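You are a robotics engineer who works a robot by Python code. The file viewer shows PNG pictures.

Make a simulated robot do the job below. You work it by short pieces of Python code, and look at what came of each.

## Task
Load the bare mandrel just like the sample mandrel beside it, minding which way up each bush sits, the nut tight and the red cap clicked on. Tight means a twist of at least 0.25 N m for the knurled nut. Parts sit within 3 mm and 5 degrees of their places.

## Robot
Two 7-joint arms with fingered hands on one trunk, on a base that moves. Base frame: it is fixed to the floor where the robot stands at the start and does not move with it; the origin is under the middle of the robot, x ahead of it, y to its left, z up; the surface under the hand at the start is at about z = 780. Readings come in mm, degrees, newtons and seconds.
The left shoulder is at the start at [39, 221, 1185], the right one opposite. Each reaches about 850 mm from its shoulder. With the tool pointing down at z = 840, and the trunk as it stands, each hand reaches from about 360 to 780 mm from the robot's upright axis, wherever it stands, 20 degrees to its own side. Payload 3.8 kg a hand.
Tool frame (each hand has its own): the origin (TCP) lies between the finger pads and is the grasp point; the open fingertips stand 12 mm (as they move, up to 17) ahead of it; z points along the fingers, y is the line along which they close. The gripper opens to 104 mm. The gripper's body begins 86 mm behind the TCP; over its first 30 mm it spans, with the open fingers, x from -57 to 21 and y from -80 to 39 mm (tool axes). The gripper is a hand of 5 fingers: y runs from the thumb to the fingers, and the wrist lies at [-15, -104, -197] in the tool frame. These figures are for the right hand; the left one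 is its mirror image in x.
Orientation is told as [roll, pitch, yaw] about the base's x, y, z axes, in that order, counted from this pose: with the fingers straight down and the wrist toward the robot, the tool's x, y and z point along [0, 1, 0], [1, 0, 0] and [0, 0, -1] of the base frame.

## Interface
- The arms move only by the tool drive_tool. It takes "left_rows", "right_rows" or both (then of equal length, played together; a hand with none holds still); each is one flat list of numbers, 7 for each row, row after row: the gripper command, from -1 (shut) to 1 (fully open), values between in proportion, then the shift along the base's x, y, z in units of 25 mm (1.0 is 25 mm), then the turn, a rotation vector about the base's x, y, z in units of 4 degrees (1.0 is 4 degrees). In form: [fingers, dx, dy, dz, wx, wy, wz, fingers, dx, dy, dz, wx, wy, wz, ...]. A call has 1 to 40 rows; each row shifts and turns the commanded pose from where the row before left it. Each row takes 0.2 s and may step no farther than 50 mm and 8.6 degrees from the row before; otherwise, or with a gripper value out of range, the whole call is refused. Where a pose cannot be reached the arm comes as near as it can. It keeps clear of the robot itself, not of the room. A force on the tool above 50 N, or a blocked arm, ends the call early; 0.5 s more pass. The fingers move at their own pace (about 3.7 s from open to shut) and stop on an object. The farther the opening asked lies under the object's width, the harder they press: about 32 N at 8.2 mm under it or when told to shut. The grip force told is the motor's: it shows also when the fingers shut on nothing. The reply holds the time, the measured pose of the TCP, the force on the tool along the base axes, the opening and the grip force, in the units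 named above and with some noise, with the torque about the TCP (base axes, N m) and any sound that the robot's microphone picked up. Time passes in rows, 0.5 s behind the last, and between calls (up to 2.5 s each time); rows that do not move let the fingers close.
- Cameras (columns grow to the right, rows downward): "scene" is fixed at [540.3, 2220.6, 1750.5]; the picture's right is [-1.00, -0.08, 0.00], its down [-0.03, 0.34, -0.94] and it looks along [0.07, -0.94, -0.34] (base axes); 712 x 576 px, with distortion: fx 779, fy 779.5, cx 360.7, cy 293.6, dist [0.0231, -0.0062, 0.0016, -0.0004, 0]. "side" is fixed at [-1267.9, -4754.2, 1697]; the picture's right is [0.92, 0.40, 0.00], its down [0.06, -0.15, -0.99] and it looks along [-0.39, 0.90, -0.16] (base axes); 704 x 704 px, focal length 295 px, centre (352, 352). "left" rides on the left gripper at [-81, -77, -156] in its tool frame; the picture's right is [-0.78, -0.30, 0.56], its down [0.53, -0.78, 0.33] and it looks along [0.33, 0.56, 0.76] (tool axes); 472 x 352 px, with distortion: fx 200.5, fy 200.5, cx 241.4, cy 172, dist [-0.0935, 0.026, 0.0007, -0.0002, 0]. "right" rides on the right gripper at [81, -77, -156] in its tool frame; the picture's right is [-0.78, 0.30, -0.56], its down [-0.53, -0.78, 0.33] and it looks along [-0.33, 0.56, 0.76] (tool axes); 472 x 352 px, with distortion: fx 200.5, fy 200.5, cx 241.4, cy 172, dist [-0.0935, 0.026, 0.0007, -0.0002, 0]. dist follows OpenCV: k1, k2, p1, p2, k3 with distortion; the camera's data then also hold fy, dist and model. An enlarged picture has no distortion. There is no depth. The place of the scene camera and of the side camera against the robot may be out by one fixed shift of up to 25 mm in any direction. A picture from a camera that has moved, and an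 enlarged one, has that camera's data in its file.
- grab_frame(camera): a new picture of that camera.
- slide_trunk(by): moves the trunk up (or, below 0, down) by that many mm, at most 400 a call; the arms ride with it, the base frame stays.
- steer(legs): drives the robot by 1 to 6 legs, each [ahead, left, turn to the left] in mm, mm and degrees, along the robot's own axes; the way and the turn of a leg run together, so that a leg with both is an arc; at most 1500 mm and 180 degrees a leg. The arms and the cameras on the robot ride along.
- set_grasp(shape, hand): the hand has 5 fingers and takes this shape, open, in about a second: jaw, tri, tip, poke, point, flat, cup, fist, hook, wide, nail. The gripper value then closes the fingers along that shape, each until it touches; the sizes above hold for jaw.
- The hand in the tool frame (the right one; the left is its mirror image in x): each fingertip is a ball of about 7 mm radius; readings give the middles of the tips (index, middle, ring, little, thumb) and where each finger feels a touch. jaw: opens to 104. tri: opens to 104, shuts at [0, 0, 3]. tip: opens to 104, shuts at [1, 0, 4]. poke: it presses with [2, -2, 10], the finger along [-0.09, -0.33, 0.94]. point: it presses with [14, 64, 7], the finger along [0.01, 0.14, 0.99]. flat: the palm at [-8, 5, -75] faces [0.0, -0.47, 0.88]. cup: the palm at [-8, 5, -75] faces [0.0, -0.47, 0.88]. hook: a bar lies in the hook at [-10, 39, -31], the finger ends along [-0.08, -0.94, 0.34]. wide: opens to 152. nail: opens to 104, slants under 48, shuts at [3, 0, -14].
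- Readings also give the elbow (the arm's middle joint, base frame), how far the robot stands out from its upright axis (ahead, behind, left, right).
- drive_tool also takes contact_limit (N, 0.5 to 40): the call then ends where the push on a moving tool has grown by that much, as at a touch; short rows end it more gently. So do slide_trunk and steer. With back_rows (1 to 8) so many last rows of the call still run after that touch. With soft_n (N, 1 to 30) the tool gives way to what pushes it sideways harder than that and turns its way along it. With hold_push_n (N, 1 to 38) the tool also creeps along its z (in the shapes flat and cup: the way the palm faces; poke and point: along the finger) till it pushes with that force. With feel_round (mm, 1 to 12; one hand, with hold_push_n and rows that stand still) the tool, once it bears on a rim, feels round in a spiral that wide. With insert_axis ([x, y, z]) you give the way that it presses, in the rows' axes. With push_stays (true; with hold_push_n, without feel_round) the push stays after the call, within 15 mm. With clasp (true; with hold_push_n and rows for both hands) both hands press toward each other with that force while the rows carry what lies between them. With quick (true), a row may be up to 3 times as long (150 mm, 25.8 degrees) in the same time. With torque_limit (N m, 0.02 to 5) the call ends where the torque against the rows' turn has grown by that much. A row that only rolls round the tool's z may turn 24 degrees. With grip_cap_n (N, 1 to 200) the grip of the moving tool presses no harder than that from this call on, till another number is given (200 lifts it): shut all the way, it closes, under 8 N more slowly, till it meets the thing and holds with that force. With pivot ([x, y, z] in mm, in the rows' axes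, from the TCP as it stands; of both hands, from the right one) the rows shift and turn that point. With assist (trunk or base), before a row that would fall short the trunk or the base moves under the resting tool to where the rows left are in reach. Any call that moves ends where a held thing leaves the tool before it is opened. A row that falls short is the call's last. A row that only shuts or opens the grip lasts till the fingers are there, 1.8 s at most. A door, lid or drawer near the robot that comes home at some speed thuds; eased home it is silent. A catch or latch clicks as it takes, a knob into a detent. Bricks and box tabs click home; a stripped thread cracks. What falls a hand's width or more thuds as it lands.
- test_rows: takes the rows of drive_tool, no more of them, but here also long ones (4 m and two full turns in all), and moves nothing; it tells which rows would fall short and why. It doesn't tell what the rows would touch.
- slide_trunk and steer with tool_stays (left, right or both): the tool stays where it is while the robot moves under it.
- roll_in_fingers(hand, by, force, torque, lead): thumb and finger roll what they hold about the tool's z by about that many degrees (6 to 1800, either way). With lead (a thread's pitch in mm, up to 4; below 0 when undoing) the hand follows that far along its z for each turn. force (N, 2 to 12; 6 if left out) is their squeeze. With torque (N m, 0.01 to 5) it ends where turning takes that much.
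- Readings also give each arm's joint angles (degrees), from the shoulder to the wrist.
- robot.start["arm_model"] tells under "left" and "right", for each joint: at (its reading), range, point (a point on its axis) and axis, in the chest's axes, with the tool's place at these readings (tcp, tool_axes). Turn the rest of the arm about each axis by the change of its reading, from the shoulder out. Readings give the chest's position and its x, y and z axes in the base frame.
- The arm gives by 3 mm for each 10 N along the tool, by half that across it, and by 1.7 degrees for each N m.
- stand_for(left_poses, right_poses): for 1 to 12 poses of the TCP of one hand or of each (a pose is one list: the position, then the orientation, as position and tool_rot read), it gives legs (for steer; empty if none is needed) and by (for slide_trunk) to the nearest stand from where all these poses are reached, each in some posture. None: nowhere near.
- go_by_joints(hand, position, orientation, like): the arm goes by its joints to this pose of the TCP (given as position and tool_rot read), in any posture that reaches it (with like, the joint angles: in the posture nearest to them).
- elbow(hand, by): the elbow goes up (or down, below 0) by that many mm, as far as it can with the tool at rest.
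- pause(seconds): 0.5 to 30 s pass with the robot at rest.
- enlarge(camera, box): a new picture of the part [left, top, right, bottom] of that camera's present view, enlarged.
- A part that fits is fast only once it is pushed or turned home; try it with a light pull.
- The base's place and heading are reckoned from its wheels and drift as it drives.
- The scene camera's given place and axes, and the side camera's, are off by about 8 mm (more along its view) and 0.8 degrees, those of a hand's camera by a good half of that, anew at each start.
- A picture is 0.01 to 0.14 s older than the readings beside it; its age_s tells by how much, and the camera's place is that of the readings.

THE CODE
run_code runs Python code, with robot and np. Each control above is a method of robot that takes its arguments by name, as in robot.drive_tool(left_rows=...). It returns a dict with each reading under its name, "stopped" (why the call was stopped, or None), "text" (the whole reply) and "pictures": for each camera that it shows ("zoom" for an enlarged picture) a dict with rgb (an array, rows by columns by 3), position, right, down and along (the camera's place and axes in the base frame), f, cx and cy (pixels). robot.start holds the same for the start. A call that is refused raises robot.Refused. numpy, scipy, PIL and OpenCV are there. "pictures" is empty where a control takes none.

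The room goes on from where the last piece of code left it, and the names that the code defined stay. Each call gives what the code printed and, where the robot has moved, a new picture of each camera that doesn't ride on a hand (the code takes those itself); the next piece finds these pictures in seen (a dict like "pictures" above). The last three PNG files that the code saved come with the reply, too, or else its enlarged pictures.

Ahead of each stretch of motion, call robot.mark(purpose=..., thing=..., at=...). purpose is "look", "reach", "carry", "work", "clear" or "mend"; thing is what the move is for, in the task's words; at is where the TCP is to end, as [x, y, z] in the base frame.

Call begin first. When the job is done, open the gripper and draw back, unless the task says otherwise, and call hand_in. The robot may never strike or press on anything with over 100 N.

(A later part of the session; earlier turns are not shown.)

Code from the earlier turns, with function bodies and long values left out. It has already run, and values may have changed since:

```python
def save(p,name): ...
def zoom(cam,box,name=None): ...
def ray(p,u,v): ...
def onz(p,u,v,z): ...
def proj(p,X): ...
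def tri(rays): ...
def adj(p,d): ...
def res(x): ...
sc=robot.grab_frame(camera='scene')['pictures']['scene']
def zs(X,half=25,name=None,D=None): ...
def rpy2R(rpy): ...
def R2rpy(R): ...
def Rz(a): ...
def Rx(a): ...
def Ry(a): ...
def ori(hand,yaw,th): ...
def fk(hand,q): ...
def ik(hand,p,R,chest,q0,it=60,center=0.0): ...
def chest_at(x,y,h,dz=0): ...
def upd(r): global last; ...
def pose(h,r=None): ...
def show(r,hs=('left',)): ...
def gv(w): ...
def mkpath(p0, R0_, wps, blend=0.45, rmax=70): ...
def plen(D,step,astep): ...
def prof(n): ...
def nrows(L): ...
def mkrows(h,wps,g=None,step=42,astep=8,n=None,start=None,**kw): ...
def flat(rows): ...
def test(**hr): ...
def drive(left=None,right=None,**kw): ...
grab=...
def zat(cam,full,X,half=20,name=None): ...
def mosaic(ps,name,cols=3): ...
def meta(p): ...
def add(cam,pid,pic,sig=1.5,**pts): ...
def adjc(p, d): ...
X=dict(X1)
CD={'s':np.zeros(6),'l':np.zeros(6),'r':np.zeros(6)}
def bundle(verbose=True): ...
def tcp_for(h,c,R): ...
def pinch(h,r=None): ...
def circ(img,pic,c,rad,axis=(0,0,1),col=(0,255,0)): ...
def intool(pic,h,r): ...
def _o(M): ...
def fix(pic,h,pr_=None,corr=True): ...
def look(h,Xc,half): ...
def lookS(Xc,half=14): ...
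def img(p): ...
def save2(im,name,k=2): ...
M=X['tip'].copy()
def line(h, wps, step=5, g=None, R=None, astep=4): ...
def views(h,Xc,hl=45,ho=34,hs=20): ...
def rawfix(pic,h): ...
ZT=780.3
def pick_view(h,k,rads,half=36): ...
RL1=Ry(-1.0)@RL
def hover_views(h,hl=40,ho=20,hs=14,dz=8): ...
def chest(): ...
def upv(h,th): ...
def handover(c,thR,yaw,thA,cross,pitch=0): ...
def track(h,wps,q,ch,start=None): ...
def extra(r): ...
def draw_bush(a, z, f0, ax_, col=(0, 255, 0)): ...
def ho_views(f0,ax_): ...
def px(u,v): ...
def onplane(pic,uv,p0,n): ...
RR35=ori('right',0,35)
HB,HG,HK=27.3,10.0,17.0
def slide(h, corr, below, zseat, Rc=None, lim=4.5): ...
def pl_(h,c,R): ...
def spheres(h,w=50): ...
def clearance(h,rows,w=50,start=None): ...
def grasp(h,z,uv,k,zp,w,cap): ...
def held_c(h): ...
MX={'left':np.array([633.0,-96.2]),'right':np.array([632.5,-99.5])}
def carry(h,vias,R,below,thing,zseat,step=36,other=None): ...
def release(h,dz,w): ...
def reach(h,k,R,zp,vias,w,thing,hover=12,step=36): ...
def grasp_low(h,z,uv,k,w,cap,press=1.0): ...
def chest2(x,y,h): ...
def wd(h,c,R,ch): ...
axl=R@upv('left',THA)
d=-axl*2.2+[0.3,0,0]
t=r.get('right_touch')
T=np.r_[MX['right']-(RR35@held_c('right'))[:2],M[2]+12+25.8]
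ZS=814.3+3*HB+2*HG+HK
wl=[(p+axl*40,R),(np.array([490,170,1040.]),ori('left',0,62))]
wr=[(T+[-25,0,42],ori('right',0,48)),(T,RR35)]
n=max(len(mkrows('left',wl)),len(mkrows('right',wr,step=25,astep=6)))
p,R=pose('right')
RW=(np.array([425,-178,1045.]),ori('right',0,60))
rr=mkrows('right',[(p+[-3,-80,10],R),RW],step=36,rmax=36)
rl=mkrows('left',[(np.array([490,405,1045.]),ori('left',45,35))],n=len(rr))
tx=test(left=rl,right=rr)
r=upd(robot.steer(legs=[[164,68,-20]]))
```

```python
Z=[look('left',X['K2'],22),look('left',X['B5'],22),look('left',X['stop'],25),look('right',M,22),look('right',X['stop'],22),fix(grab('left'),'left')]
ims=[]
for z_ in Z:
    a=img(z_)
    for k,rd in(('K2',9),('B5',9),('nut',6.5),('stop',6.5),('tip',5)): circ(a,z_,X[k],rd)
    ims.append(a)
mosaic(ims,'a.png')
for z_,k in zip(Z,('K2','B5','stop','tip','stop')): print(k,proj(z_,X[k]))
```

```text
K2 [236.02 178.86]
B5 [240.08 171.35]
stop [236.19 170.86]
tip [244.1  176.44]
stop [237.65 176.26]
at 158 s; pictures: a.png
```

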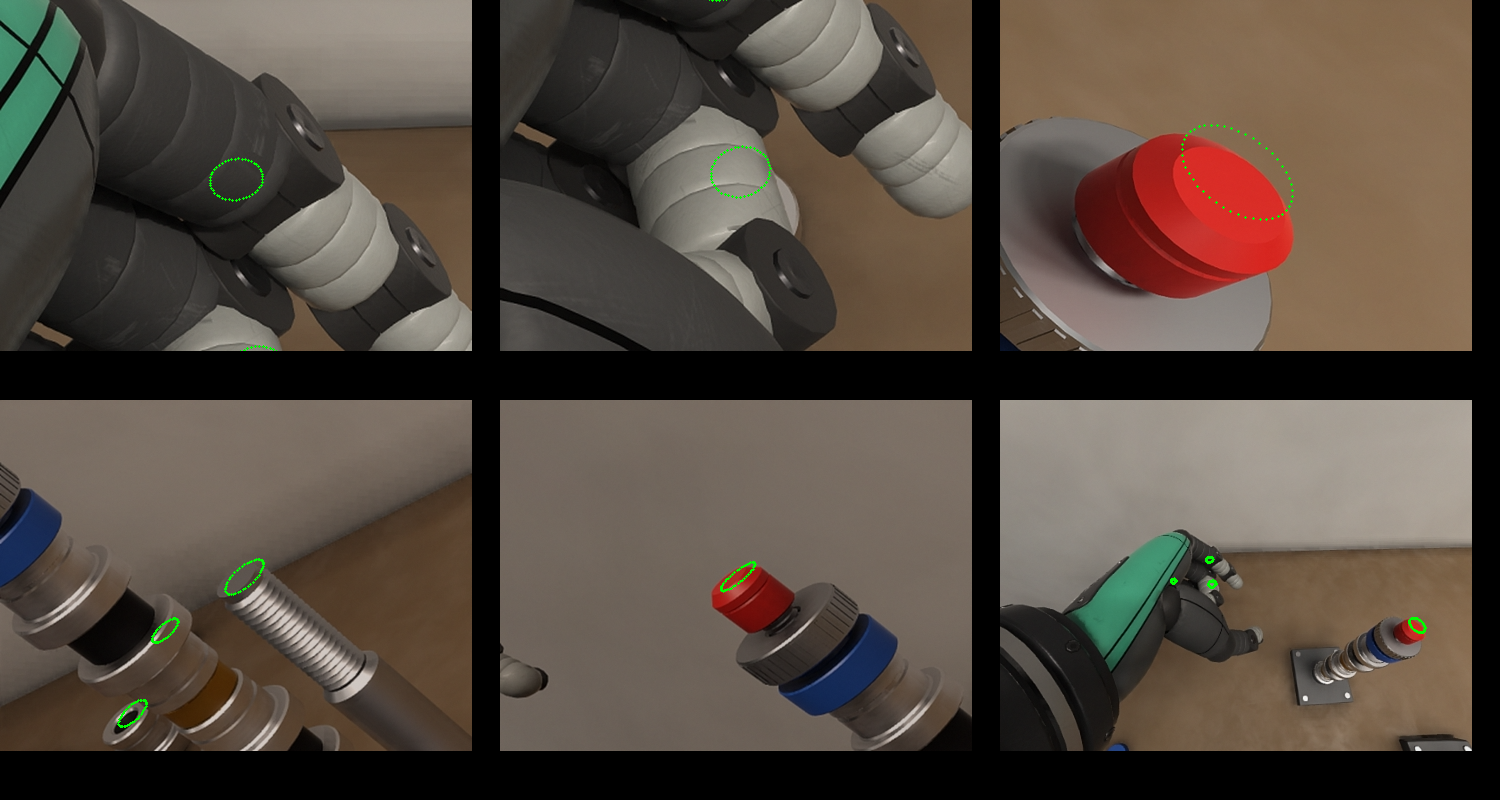

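```python
o1=onz(Z[2],228,194,X['stop'][2])-X['stop']; print(o1)
DR=np.array([-2.0,-0.8,0]); XW=dict(X); MW=M.copy()
for k in ('K2','B5','nut','cap','Blue','stop'): X[k]=XW[k]+DR
M=MW+DR
def lookS(Xc,half=14):
    q=adjc(zat('scene',adjc(sc,CD['s']),np.array(Xc)-DR,half),CD['s']); q['position']=q['position']+DR; return q
p,R=pose('left'); Rk=ori('left',52,35)
reach('left','K2',Rk,ZT+12,lambda T:[(T+[-25,-8,85],Rk)],44,'second black spacer',hover=14,step=38)
z=pick_view('left','K2',(9,13))
save(lookS(X['K2']+[-30,0,20],30),'b.png')
```

```text
[-3.48  2.29  0.  ]
{'sample': 110, 'mandrel': 336, 'wall': 16, 'bench': 16} every row is in reach
t 161.4 stopped: None
left pos [1005.7, 375.3, 811.4] rot [-34.8, -0.2, 51.9] F [-0.6, 1.6, 0.5] M [0.01, 0.01, 0.01] w 44.0 gf 0.1
   tips [[0.5, 29.5, 3.6], [8.7, -3.4, -46.8], [26.1, -7.2, -55.2], [37.7, -8.1, -62.6], [0.2, -30.3, 3.0]] q [48.9, 51.2, -21.2, 56.3, 30.7, -46.3, 78.4] elbow [514.8, 383.2, 972.7]
   left joints allow a turn about the tool's z of : [30.0, -40.0]
aim [1005.17  375.94  794.73]
pred px*2 [474.1  343.21]
at 161 s; pictures: scene, side, a.png, b.png
```

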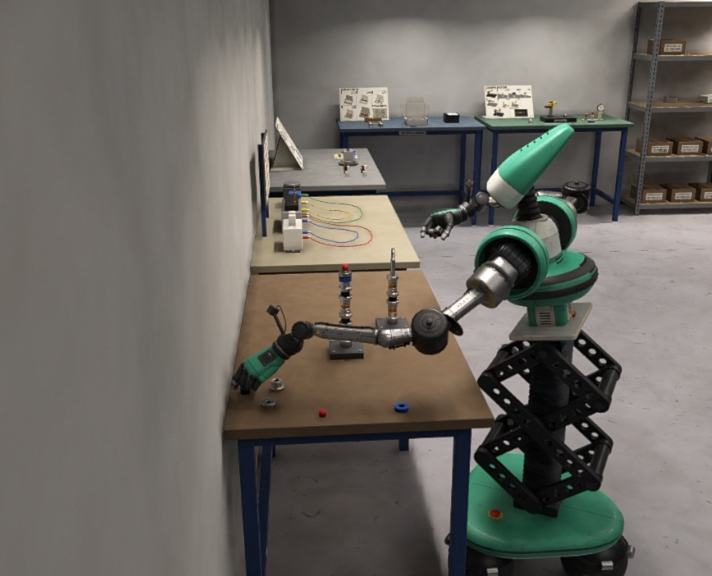

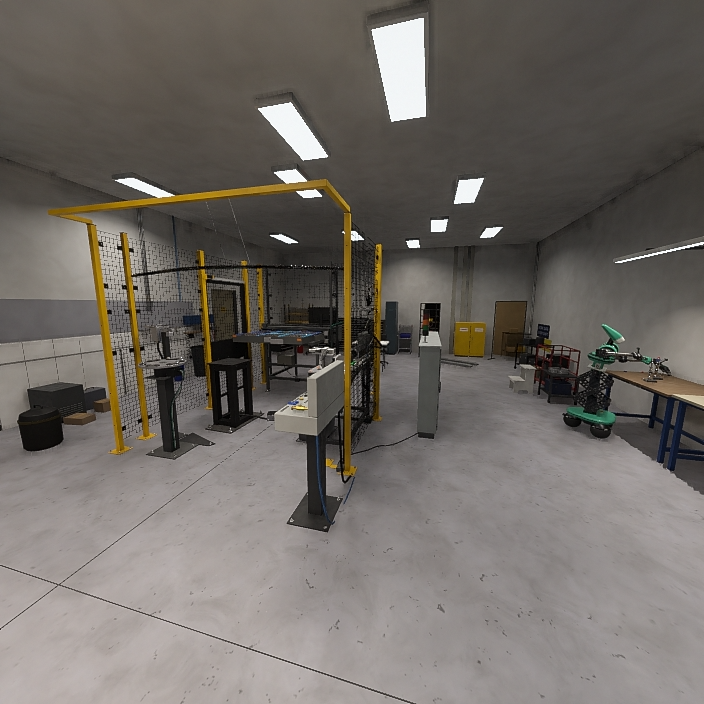

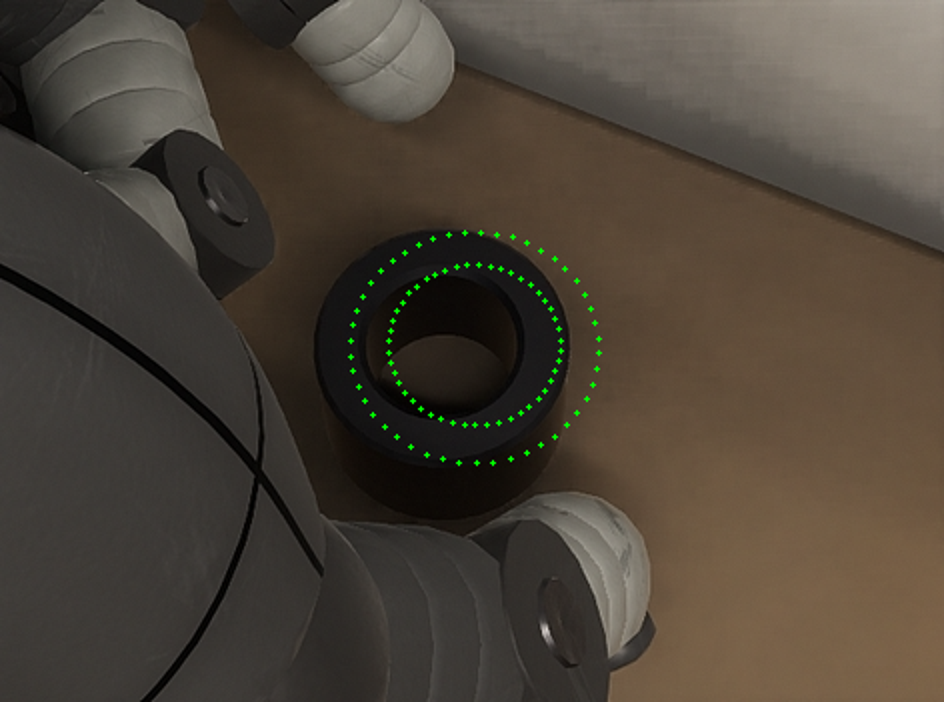

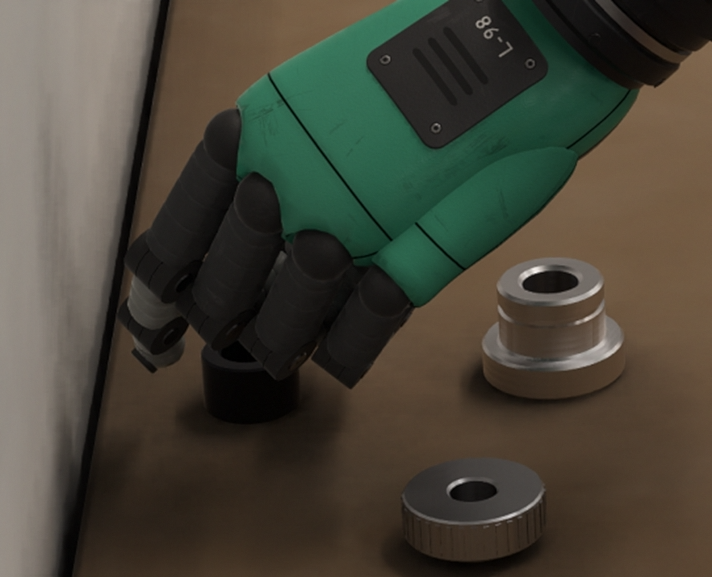

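```python
below=grasp('left',z,(442,342),'K2',ZT+12.5,38,12); print(below)
DR=np.array([-2.5,0.3,0]); M=MW+DR
for k in ('B5','nut','cap','Blue'): X[k]=XW[k]+[-3.8,1.5,0]
p,R=pose('left'); ZS=814.3+4*HB+2*HG+HK; MX['left']=np.array([633.0,-95.8])+DR[:2]
RM=Rz(-20)@RL1
carry('left',lambda T:[(p+[-25,0,100],R),(np.array([715,215,1075.]),ori('left',10,35)),(T+[5,45,25],RM)],RM,below,'second black spacer',ZS,step=40)
V=hover_views('left',dz=12)
```

```text
seen [1005.34  376.75  797.26] corr [ -2.75   2.93 -16.16]
t 163.9 stopped: None
left pos [1002.9, 378.9, 793.0] rot [-34.8, -0.2, 51.9] F [-0.2, 0.3, 0.6] M [-0.03, -0.02, -0.01] w 21.0 gf 12.5
   tips [[-0.4, 16.7, 3.6], [9.0, -3.8, -51.8], [24.0, -6.9, -60.0], [36.0, -7.3, -66.7], [-0.3, -19.1, 2.9]] q [47.3, 50.7, -20.9, 55.3, 30.3, -44.1, 78.8] elbow [507.7, 383.6, 967.9]
   left_touch : [[-0.2, 11.6, 4.9], None, None, None, [0.4, -13.8, 3.2]]
   left joints allow a turn about the tool's z of : [30.0, -40.0]
12.700000000000045
{'sample': 35, 'mandrel': -4, 'wall': 24, 'bench': 5} every row is in reach
t 169.1 stopped: None
left pos [630.1, -94.3, 1074.1] rot [-35.2, -0.9, -20.0] F [-0.3, 0.8, -0.1] M [0.01, 0.03, -0.02] w 20.6 gf 11.7
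   tips [[-0.4, 16.7, 3.6], [7.6, -2.3, -59.4], [25.0, -4.1, -65.7], [37.9, -5.5, -70.2], [-1.8, -18.8, 2.7]] q [-15.6, 133.6, 44.0, 126.4, 94.4, -30.9, 91.1] elbow [481.5, 366.9, 1292.1]
   left_touch : [[-1.1, 12.3, 3.9], None, None, None, [-0.9, -13.9, 3.7]]
   left joints allow a turn about the tool's z of : [30.0, -70.0]
aim [ 631.93  -93.32 1075.84]
px per mm for +x,+y: [-5.26 -6.32] [-6.91  4.84] +z [-0.02 -3.81]
px per mm for +x,+y: [ 3.63 -7.01] [-7.72  3.01] +z [-7.79 -6.6 ]
px per mm for +x,+y: [-5.04 -0.09] [-0.22  1.43] +z [ 0.04 -4.85]
at 169 s; pictures: scene, side, a.png, b.png, c.png
```

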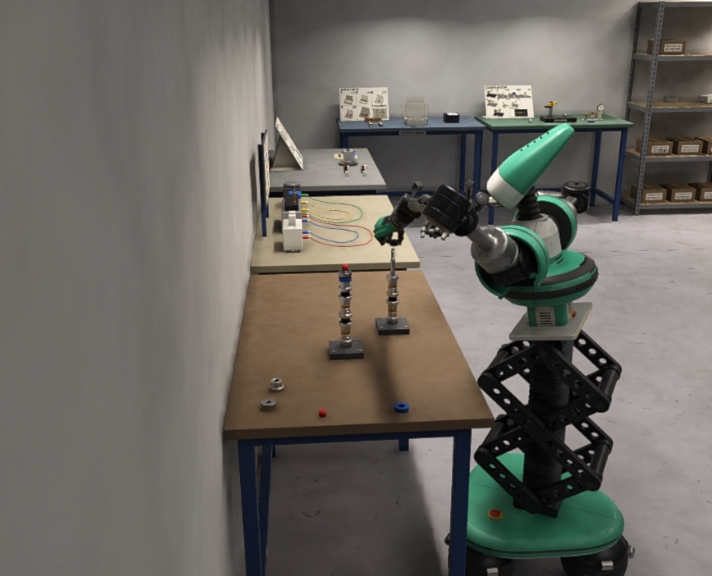

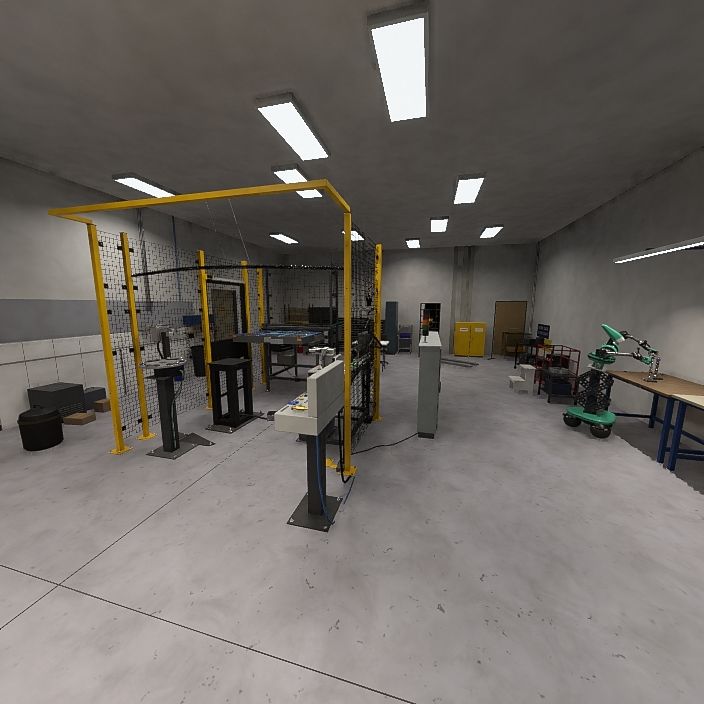

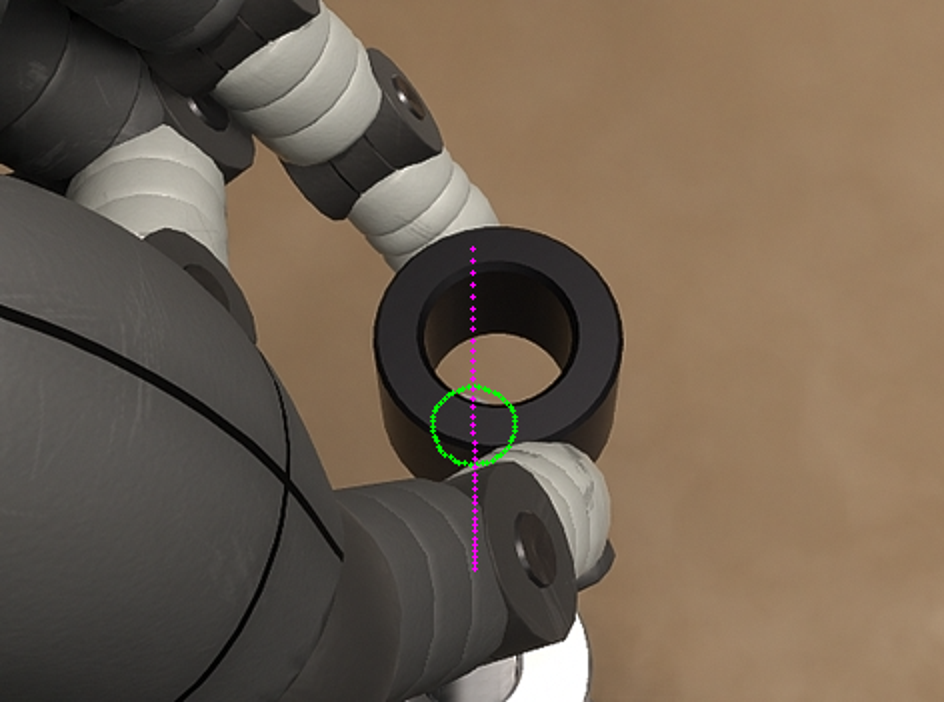

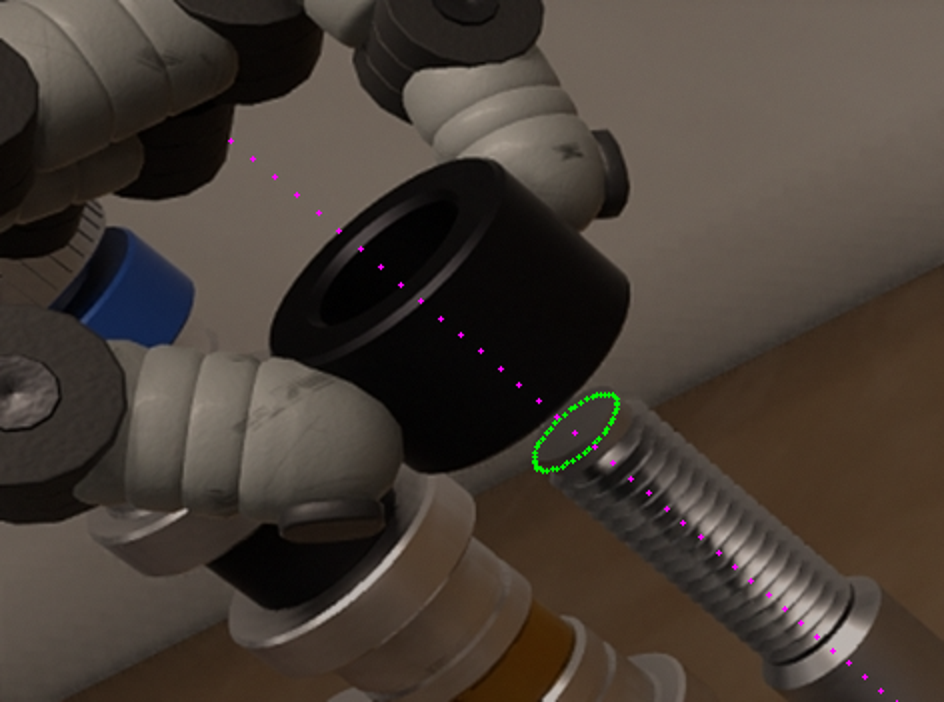

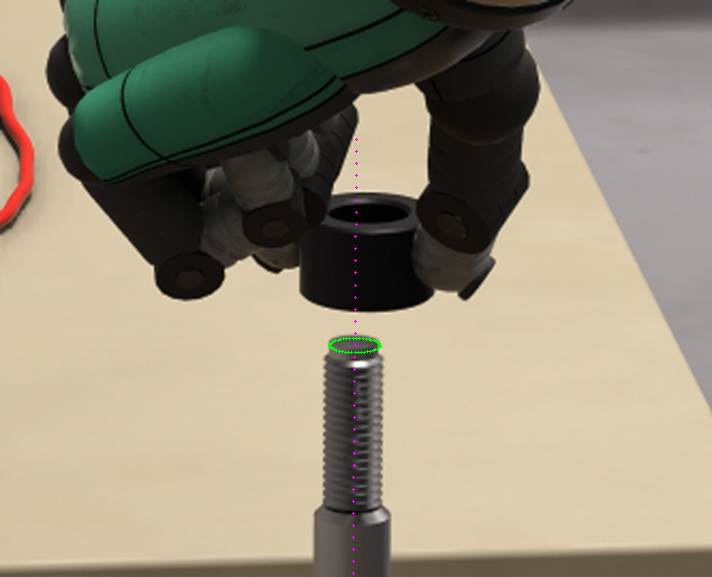

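```python
r=slide('left',(2.2,2.0),below,ZS)
V=views('left',pinch('left'))
```

```text
t 172.3 stopped: None
left pos [633.3, -91.8, 1025.0] rot [-35.2, -0.9, -20.0] F [-1.8, 0.3, 0.4] M [0.01, 0.03, -0.02] w 19.0 gf 12.0
   tips [[0.1, 16.1, 4.1], [7.6, -2.3, -59.4], [25.0, -4.1, -65.7], [37.9, -5.5, -70.2], [0.3, -19.0, 3.6]] q [-19.6, 134.4, 39.5, 129.1, 78.5, -26.1, 102.8] elbow [495.2, 361.6, 1285.8]
   left_touch : [[-0.4, 11.6, 4.9], None, None, None, [-0.2, -14.4, 3.2]]
   left joints allow a turn about the tool's z of : [20.0, -80.0]
t 173.9 stopped: None
left pos [633.2, -92.1, 976.5] rot [-35.4, -1.1, -20.0] F [-0.7, -0.4, 7.4] M [0.02, 0.07, -0.02] w 18.6 gf 12.3
   tips [[0.1, 16.1, 4.1], [7.6, -2.3, -59.4], [25.0, -4.1, -65.7], [37.9, -5.5, -70.2], [-1.3, -18.8, 2.4]] q [-28.9, 133.1, 40.2, 130.5, 59.3, -26.7, 115.6] elbow [521.0, 356.6, 1255.5]
   left_touch : [[-0.3, 12.2, 3.7], None, None, None, [0.2, -15.5, 5.1]]
   left joints allow a turn about the tool's z of : [160.0, -90.0]
at 174 s; pictures: scene, side, v.png
```

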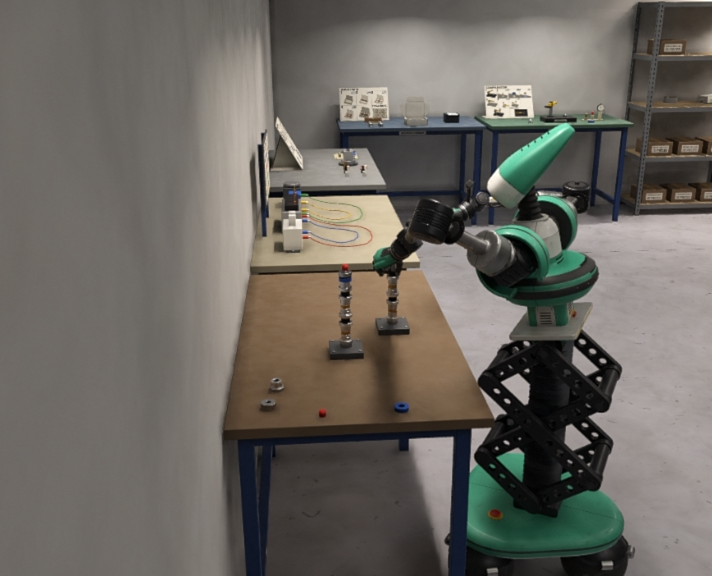

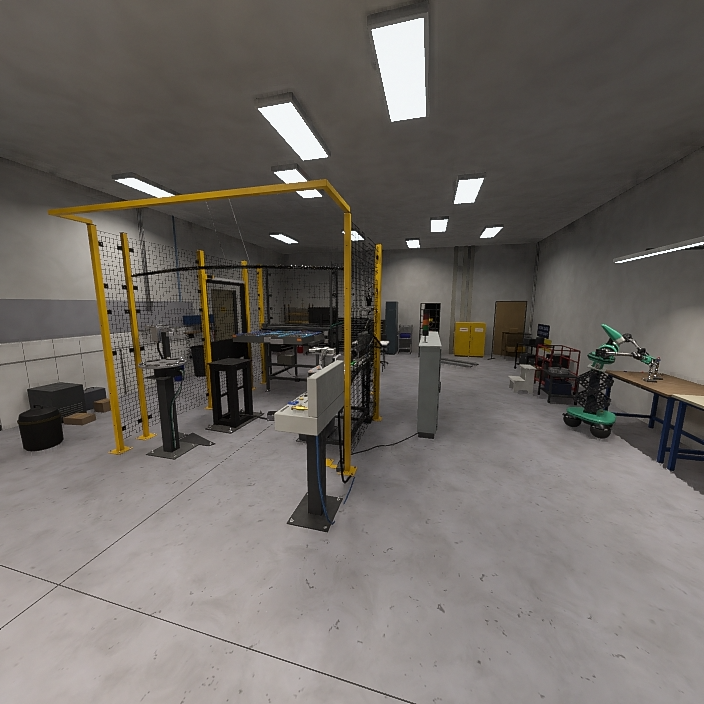

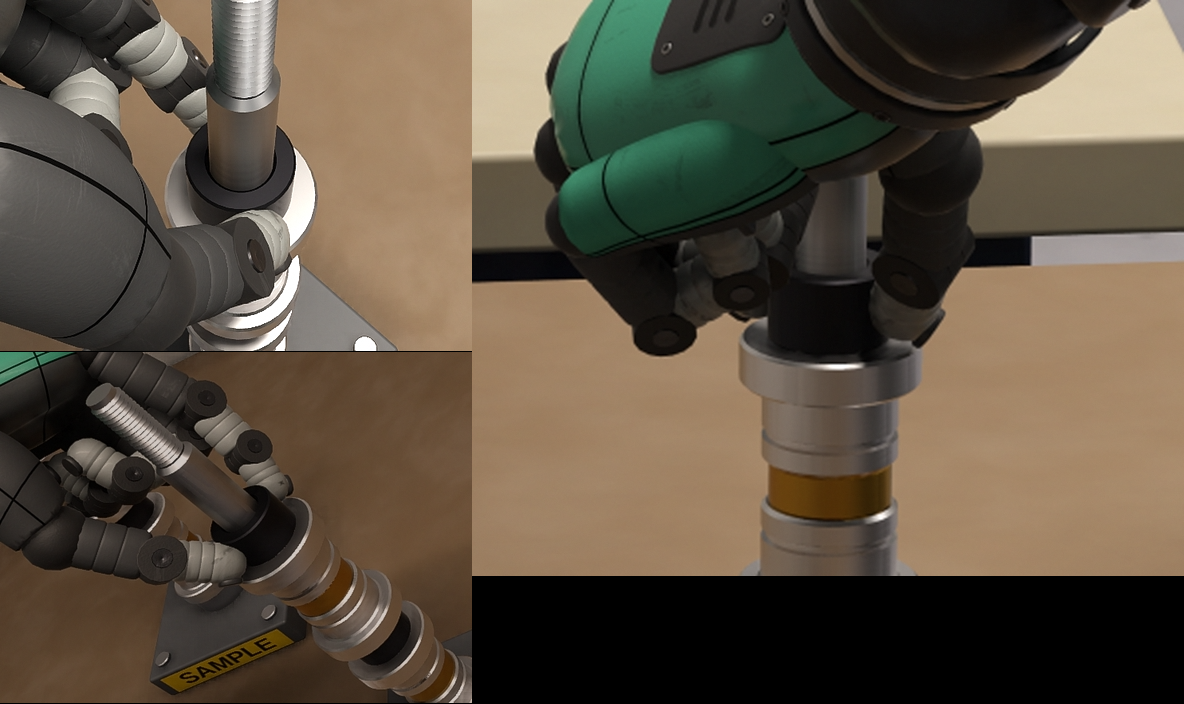

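```python
r=drive(left=[[-1,0,0,1.5/25,0,0,0],[gv(46),0,0,0,0,0,0]]); print(r['left_gripper_width'],extra(r))
MX['left']=(pose('left')[0]+pose('left')[1]@np.array([-0.4,-1.0,3.7]))[:2]-[0.5,0]; print(MX)
p,R=pose('left'); Rk=ori('left',30,35); back=Rz(-20)@np.array([0,1.,0])
reach('left','B5',Rk,ZT+20.5,lambda T:[(p+back*60+[0,0,25],R),(np.array([655,190,1000.]),ori('left',8,35)),(T+[-30,-10,75],Rk)],48,'fifth bush',hover=14,step=40)
z=pick_view('left','B5',(9,14))
```

```text
45.5 []
{'left': array([629.87, -94.39]), 'right': array([632.6, -98.8])}
{'sample': 35, 'mandrel': -26, 'wall': 89, 'bench': 24} every row is in reach
t 180.1 stopped: None
left pos [926.2, 352.5, 819.4] rot [-34.7, -0.1, 30.0] F [-0.2, 0.2, 0.3] M [0.0, -0.03, -0.02] w 46.8 gf 0.0
   tips [[-0.7, 31.4, 4.4], [9.1, -4.0, -46.8], [24.5, -7.1, -55.3], [35.9, -8.0, -62.4], [-0.3, -31.9, 3.5]] q [38.1, 77.8, -38.8, 78.0, 67.8, -29.2, 66.8] elbow [457.4, 468.9, 1048.6]
   left joints allow a turn about the tool's z of : [10.0, -90.0]
aim [923.8  352.29 803.23]
pred px*2 [469.17 344.38]
at 180 s; pictures: scene, side, a.png
```

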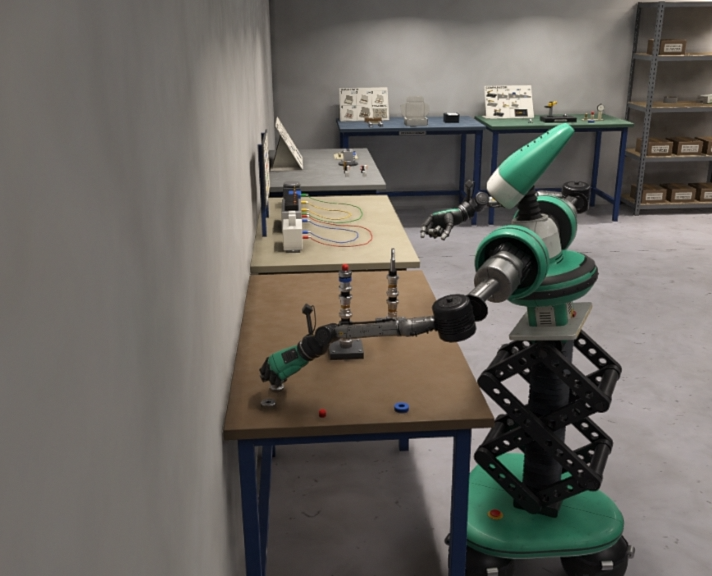

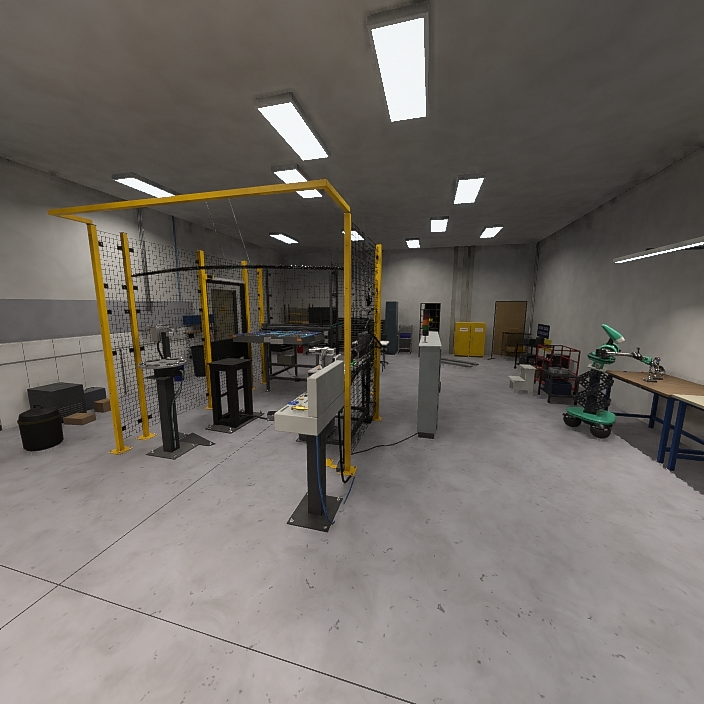

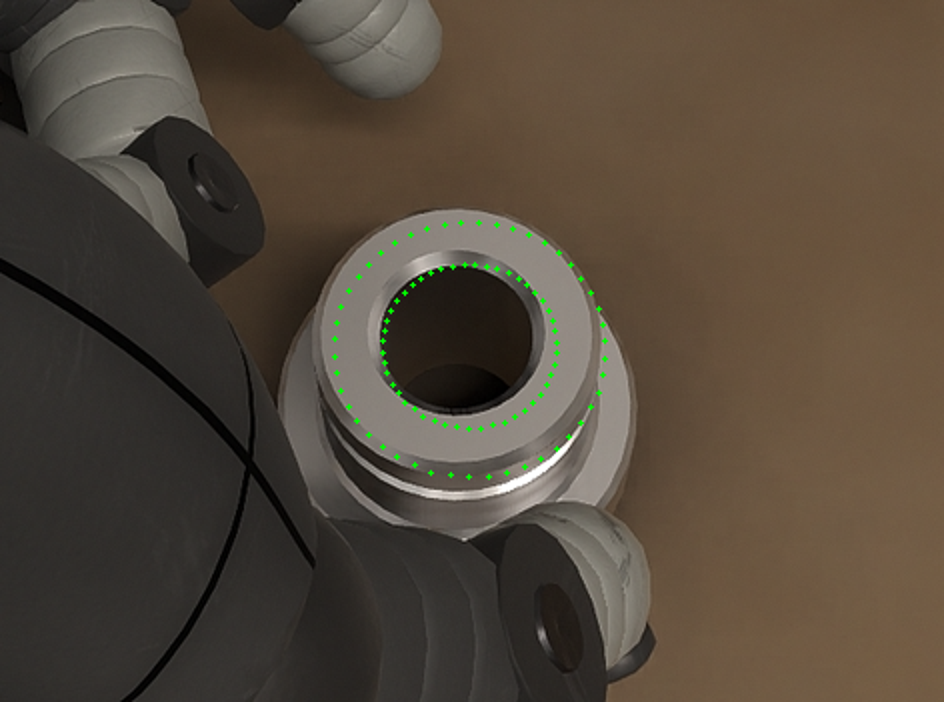

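```python
below=grasp('left',z,(456,332),'B5',ZT+21,42,15); print(below)
p,R=pose('left'); ZS=963+HK; MX['left']=np.array([630.3,-94.8])
carry('left',lambda T:[(p+[-15,0,100],R),(np.array([695,210,1080.]),ori('left',5,35)),(T+[5,45,25],RM)],RM,below,'fifth bush, flange down',ZS,step=40)
V=hover_views('left',hl=45,ho=24,dz=15)
```

```text
seen [925.89 351.29 807.53] corr [ -1.97   1.05 -15.65]
t 182.8 stopped: None
left pos [923.1, 353.1, 803.5] rot [-34.7, -0.1, 30.0] F [0.3, -0.3, 0.1] M [0.01, 0.03, -0.01] w 26.4 gf 6.9
   tips [[-0.7, 19.2, 3.5], [8.4, -4.2, -53.2], [24.7, -6.5, -60.8], [36.3, -8.0, -66.9], [-0.4, -19.7, 3.4]] q [37.1, 76.6, -39.3, 76.7, 67.0, -27.5, 66.9] elbow [458.7, 464.4, 1042.5]
   left_touch : [[-1.5, 15.3, 4.1], None, None, None, [-1.3, -15.0, 3.0]]
   left joints allow a turn about the tool's z of : [10.0, -90.0]
23.200000000000045
{'sample': 49, 'mandrel': 7, 'wall': 99, 'bench': 15} every row is in reach
t 187.5 stopped: None
left pos [631.8, -92.3, 1085.0] rot [-35.2, -0.5, -19.8] F [0.5, 0.0, -1.2] M [-0.01, 0.0, 0.02] w 23.9 gf 15.4
   tips [[-0.7, 19.2, 3.5], [7.9, -3.1, -58.9], [24.8, -5.0, -65.2], [36.9, -4.5, -70.3], [-0.4, -19.7, 3.4]] q [-7.4, 139.1, 36.5, 125.4, 106.0, -25.3, 84.5] elbow [453.9, 358.5, 1321.6]
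   left_touch : [[-1.5, 14.9, 3.6], None, None, None, [0.2, -14.5, 3.7]]
   left joints allow a turn about the tool's z of : [160.0, -70.0]
aim [ 631.32  -91.97 1086.34]
px per mm for +x,+y: [-4.53 -5.51] [-5.9   4.18] +z [ 0.07 -3.12]
px per mm for +x,+y: [ 3.1  -5.93] [-6.51  2.58] +z [-6.68 -5.6 ]
px per mm for +x,+y: [-5.04 -0.09] [-0.22  1.42] +z [ 0.04 -4.85]
at 187 s; pictures: scene, side, a.png, b.png, c.png
```

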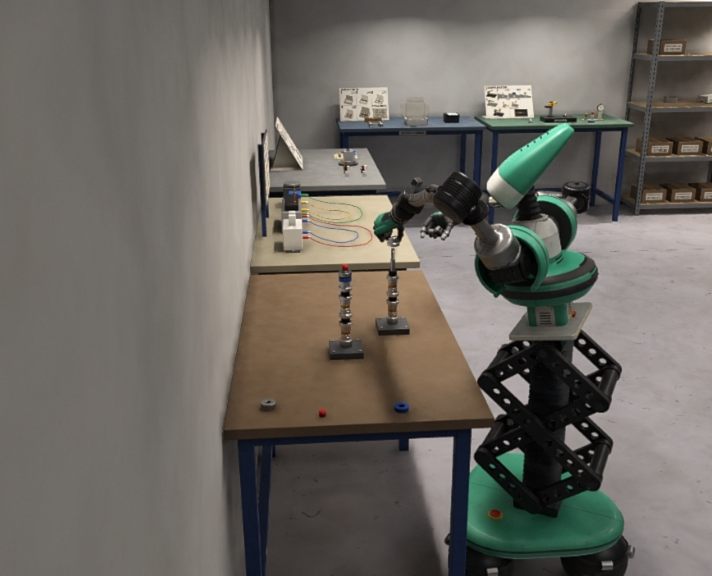

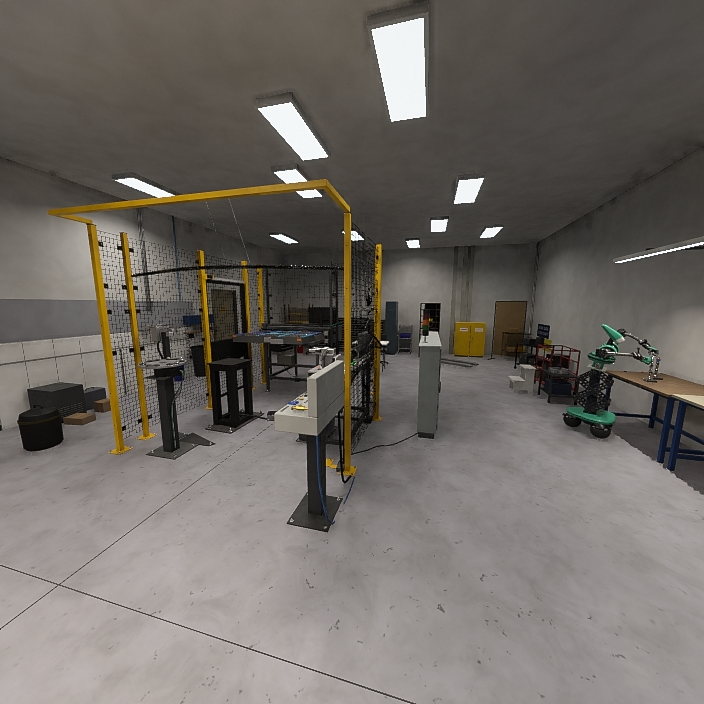

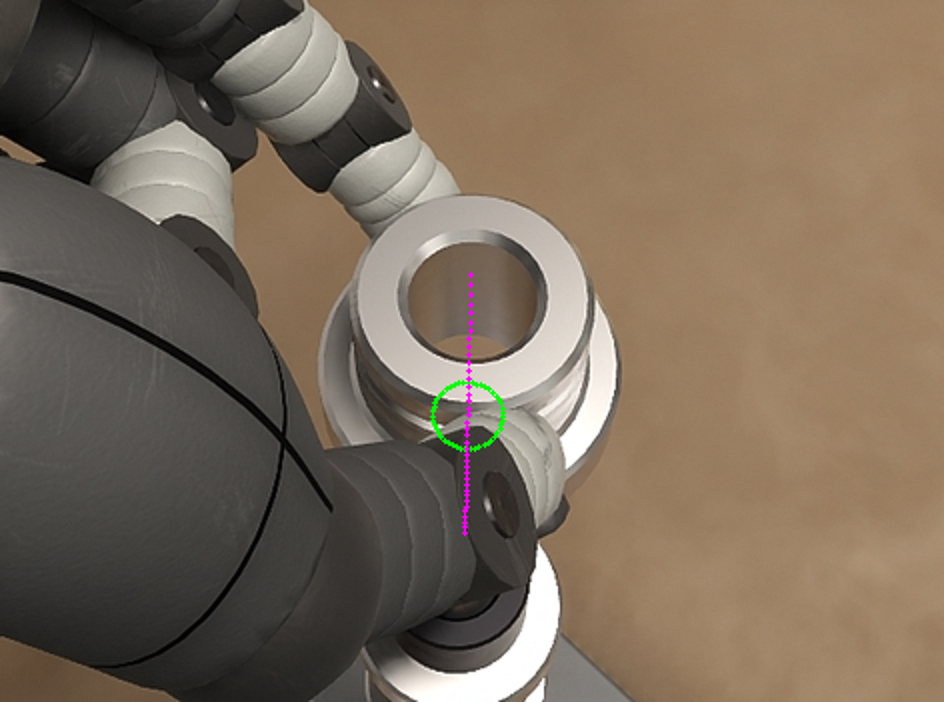

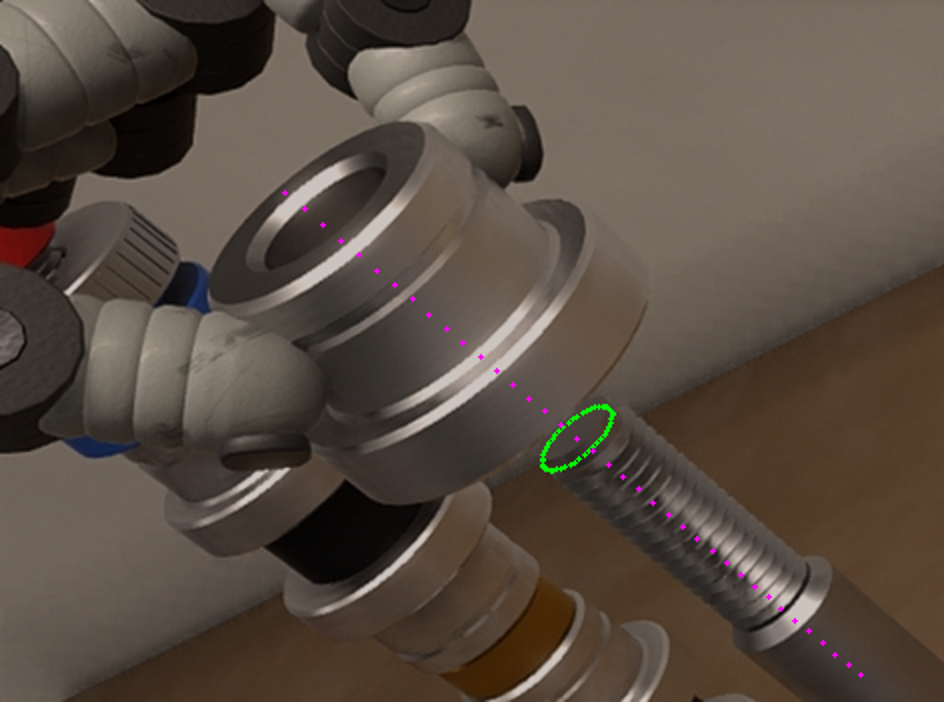

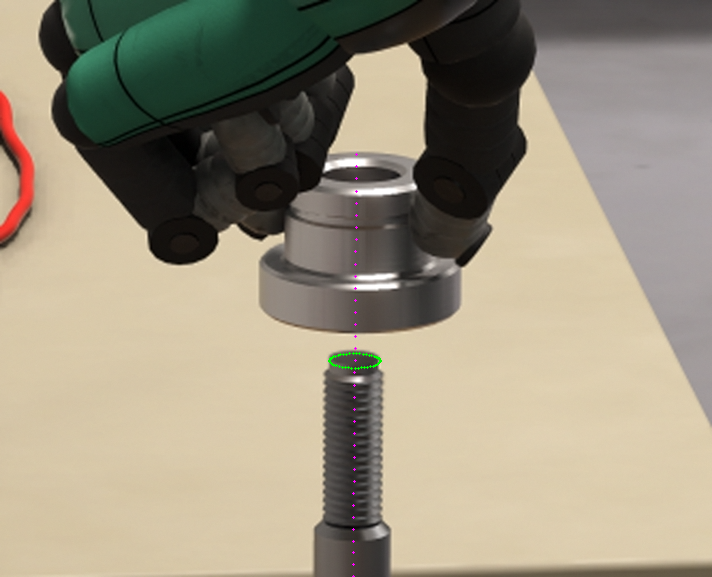

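```python
r=slide('left',(0.9,0.2),below,ZS-1)
V=views('left',pinch('left'))
```

```text
t 190.0 stopped: None
left pos [631.5, -92.1, 1030.5] rot [-35.2, -0.5, -19.8] F [-0.7, -0.1, -0.9] M [-0.04, 0.0, -0.03] w 24.2 gf 14.7
   tips [[-0.7, 19.2, 3.5], [7.9, -3.1, -58.9], [24.8, -5.0, -65.2], [36.9, -4.5, -70.3], [0.7, -20.3, 3.4]] q [-17.7, 134.8, 39.1, 129.0, 82.4, -26.0, 100.6] elbow [488.8, 364.5, 1288.5]
   left_touch : [[-1.6, 14.2, 4.1], None, None, None, [0.1, -15.0, 4.2]]
   left joints allow a turn about the tool's z of : [20.0, -80.0]
t 192.1 stopped: None
left pos [631.6, -90.5, 1004.9] rot [-35.2, -0.5, -19.8] F [2.2, -0.9, -0.7] M [0.0, 0.0, 0.02] w 24.2 gf 14.9
   tips [[-0.7, 19.2, 3.5], [7.9, -3.1, -58.9], [24.8, -5.0, -65.2], [36.9, -4.5, -70.3], [0.7, -18.8, 2.9]] q [-21.4, 134.6, 38.4, 130.4, 71.5, -25.5, 108.8] elbow [502.2, 361.7, 1284.2]
   left_touch : [[-0.6, 14.7, 4.5], None, None, None, [-0.6, -14.2, 4.0]]
   left joints allow a turn about the tool's z of : [170.0, -90.0]
at 192 s; pictures: scene, side, v.png
```

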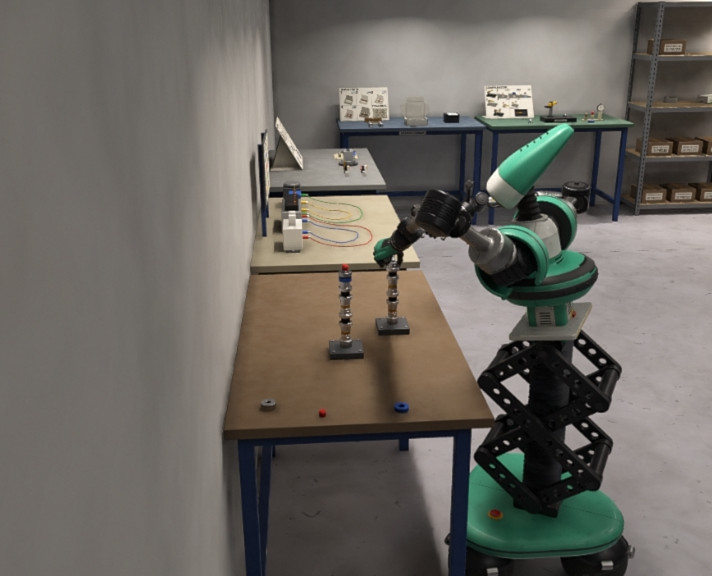

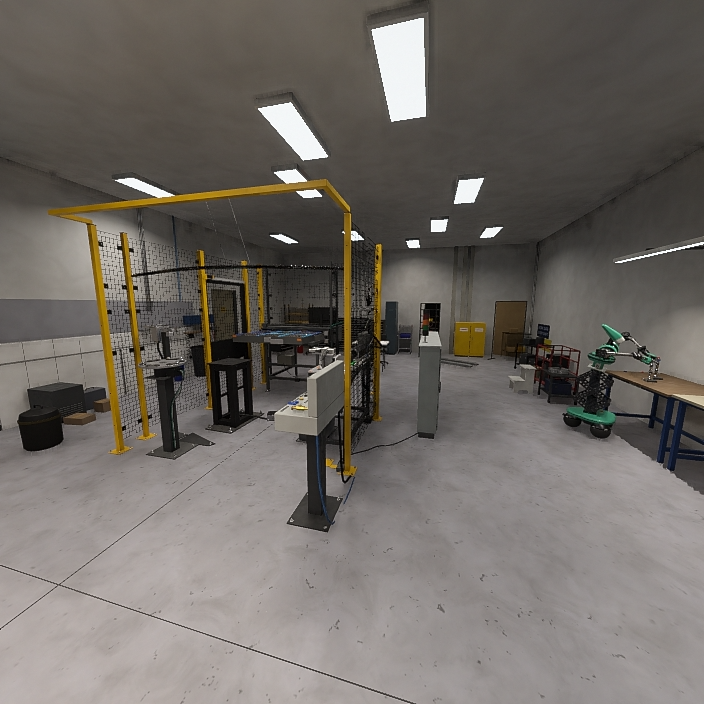

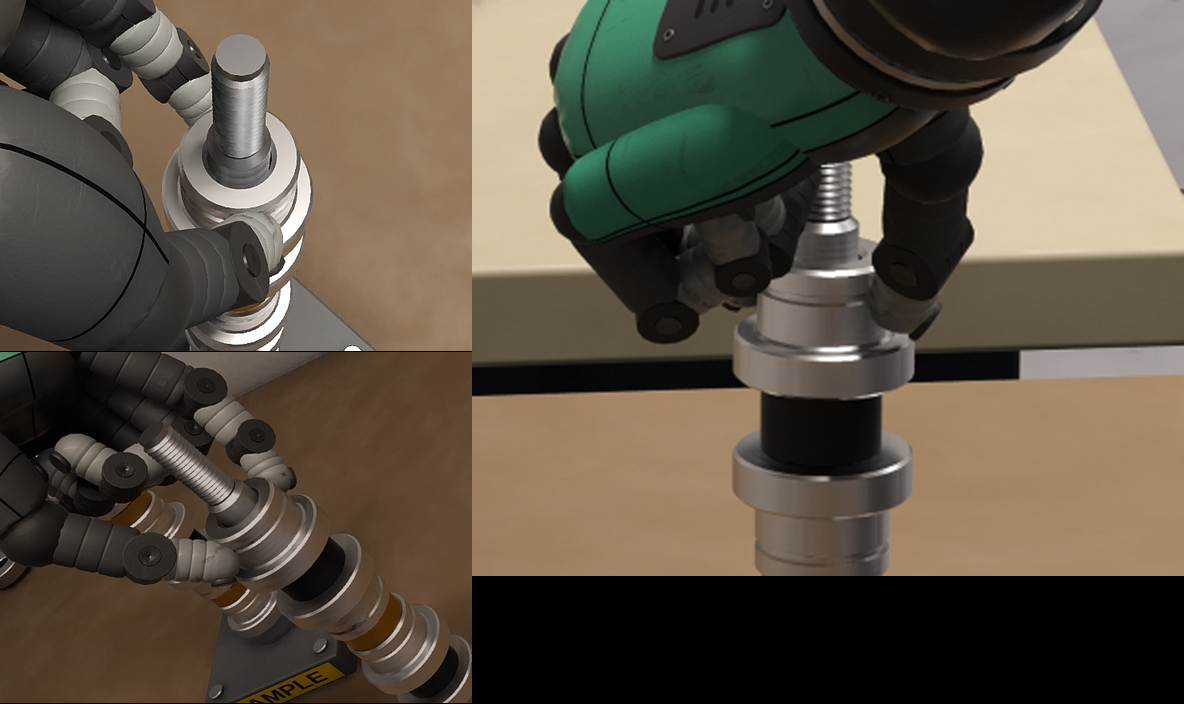

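```python
print('tip by left cam',onz(V[0],239,58,M[2]),M)
release('left',1.5,46)
p,R=pose('left'); Rk=ori('left',5,35)
reach('left','Blue',Rk,ZT+8.8,lambda T:[(p+back*60+[0,0,15],R),(np.array([615,170,970.]),ori('left',-5,35)),(T+[0,-20,75],Rk)],55,'blue ring',hover=12,step=40)
z=pick_view('left','Blue',(9,19),40)
save(lookS(M-[0,0,110],50),'b.png')
```

```text
tip by left cam [ 631.6   -94.16 1051.14] [ 631.78  -96.51 1051.14]
open 46.2 []
{'sample': 44, 'mandrel': -27, 'wall': 395, 'bench': 11} left hand would fall short: row 6, 7, 8, 9, 10 (row 6: joint 4 at its end (1 is at the shoulder); short by 20.0 mm and 2.0 degrees; another posture of the arm reaches the last pose; with assist the robot looks for a place from which the rows are in reach)
Traceback (most recent call last):
  File "code66", line 5, in <module>
    reach('left','Blue',Rk,ZT+8.8,lambda T:[(p+back*60+[0,0,15],R),(np.array([615,170,970.]),ori('left',-5,35)),(T+[0,-20,75],Rk)],55,'blue ring',hover=12,step=40)
    ~~~~~^^^^^^^^^^^^^^^^^^^^^^^^^^^^^^^^^^^^^^^^^^^^^^^^^^^^^^^^^^^^^^^^^^^^^^^^^^^^^^^^^^^^^^^^^^^^^^^^^^^^^^^^^^^^^^^^^^^^^^^^^^^^^^^^^^^^^^^^^^^^^^^^^^^^^^^^^^
  File "code43", line 8, in reach
    c=clearance(h,rows,w); tx=test(**{h:np.vstack([rows,[[G[h],0,0,-(hover+3)/25,0,0,0]]])}); print(c,tx.split('\n')[0]); assert tx.startswith('every') and c['sample']>25
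                                                                                                                                 ^^^^^^^^^^^^^^^^^^^^^^^^^^^^^^^^^^^^^^^^^
AssertionError
at 194 s; pictures: scene, side
```

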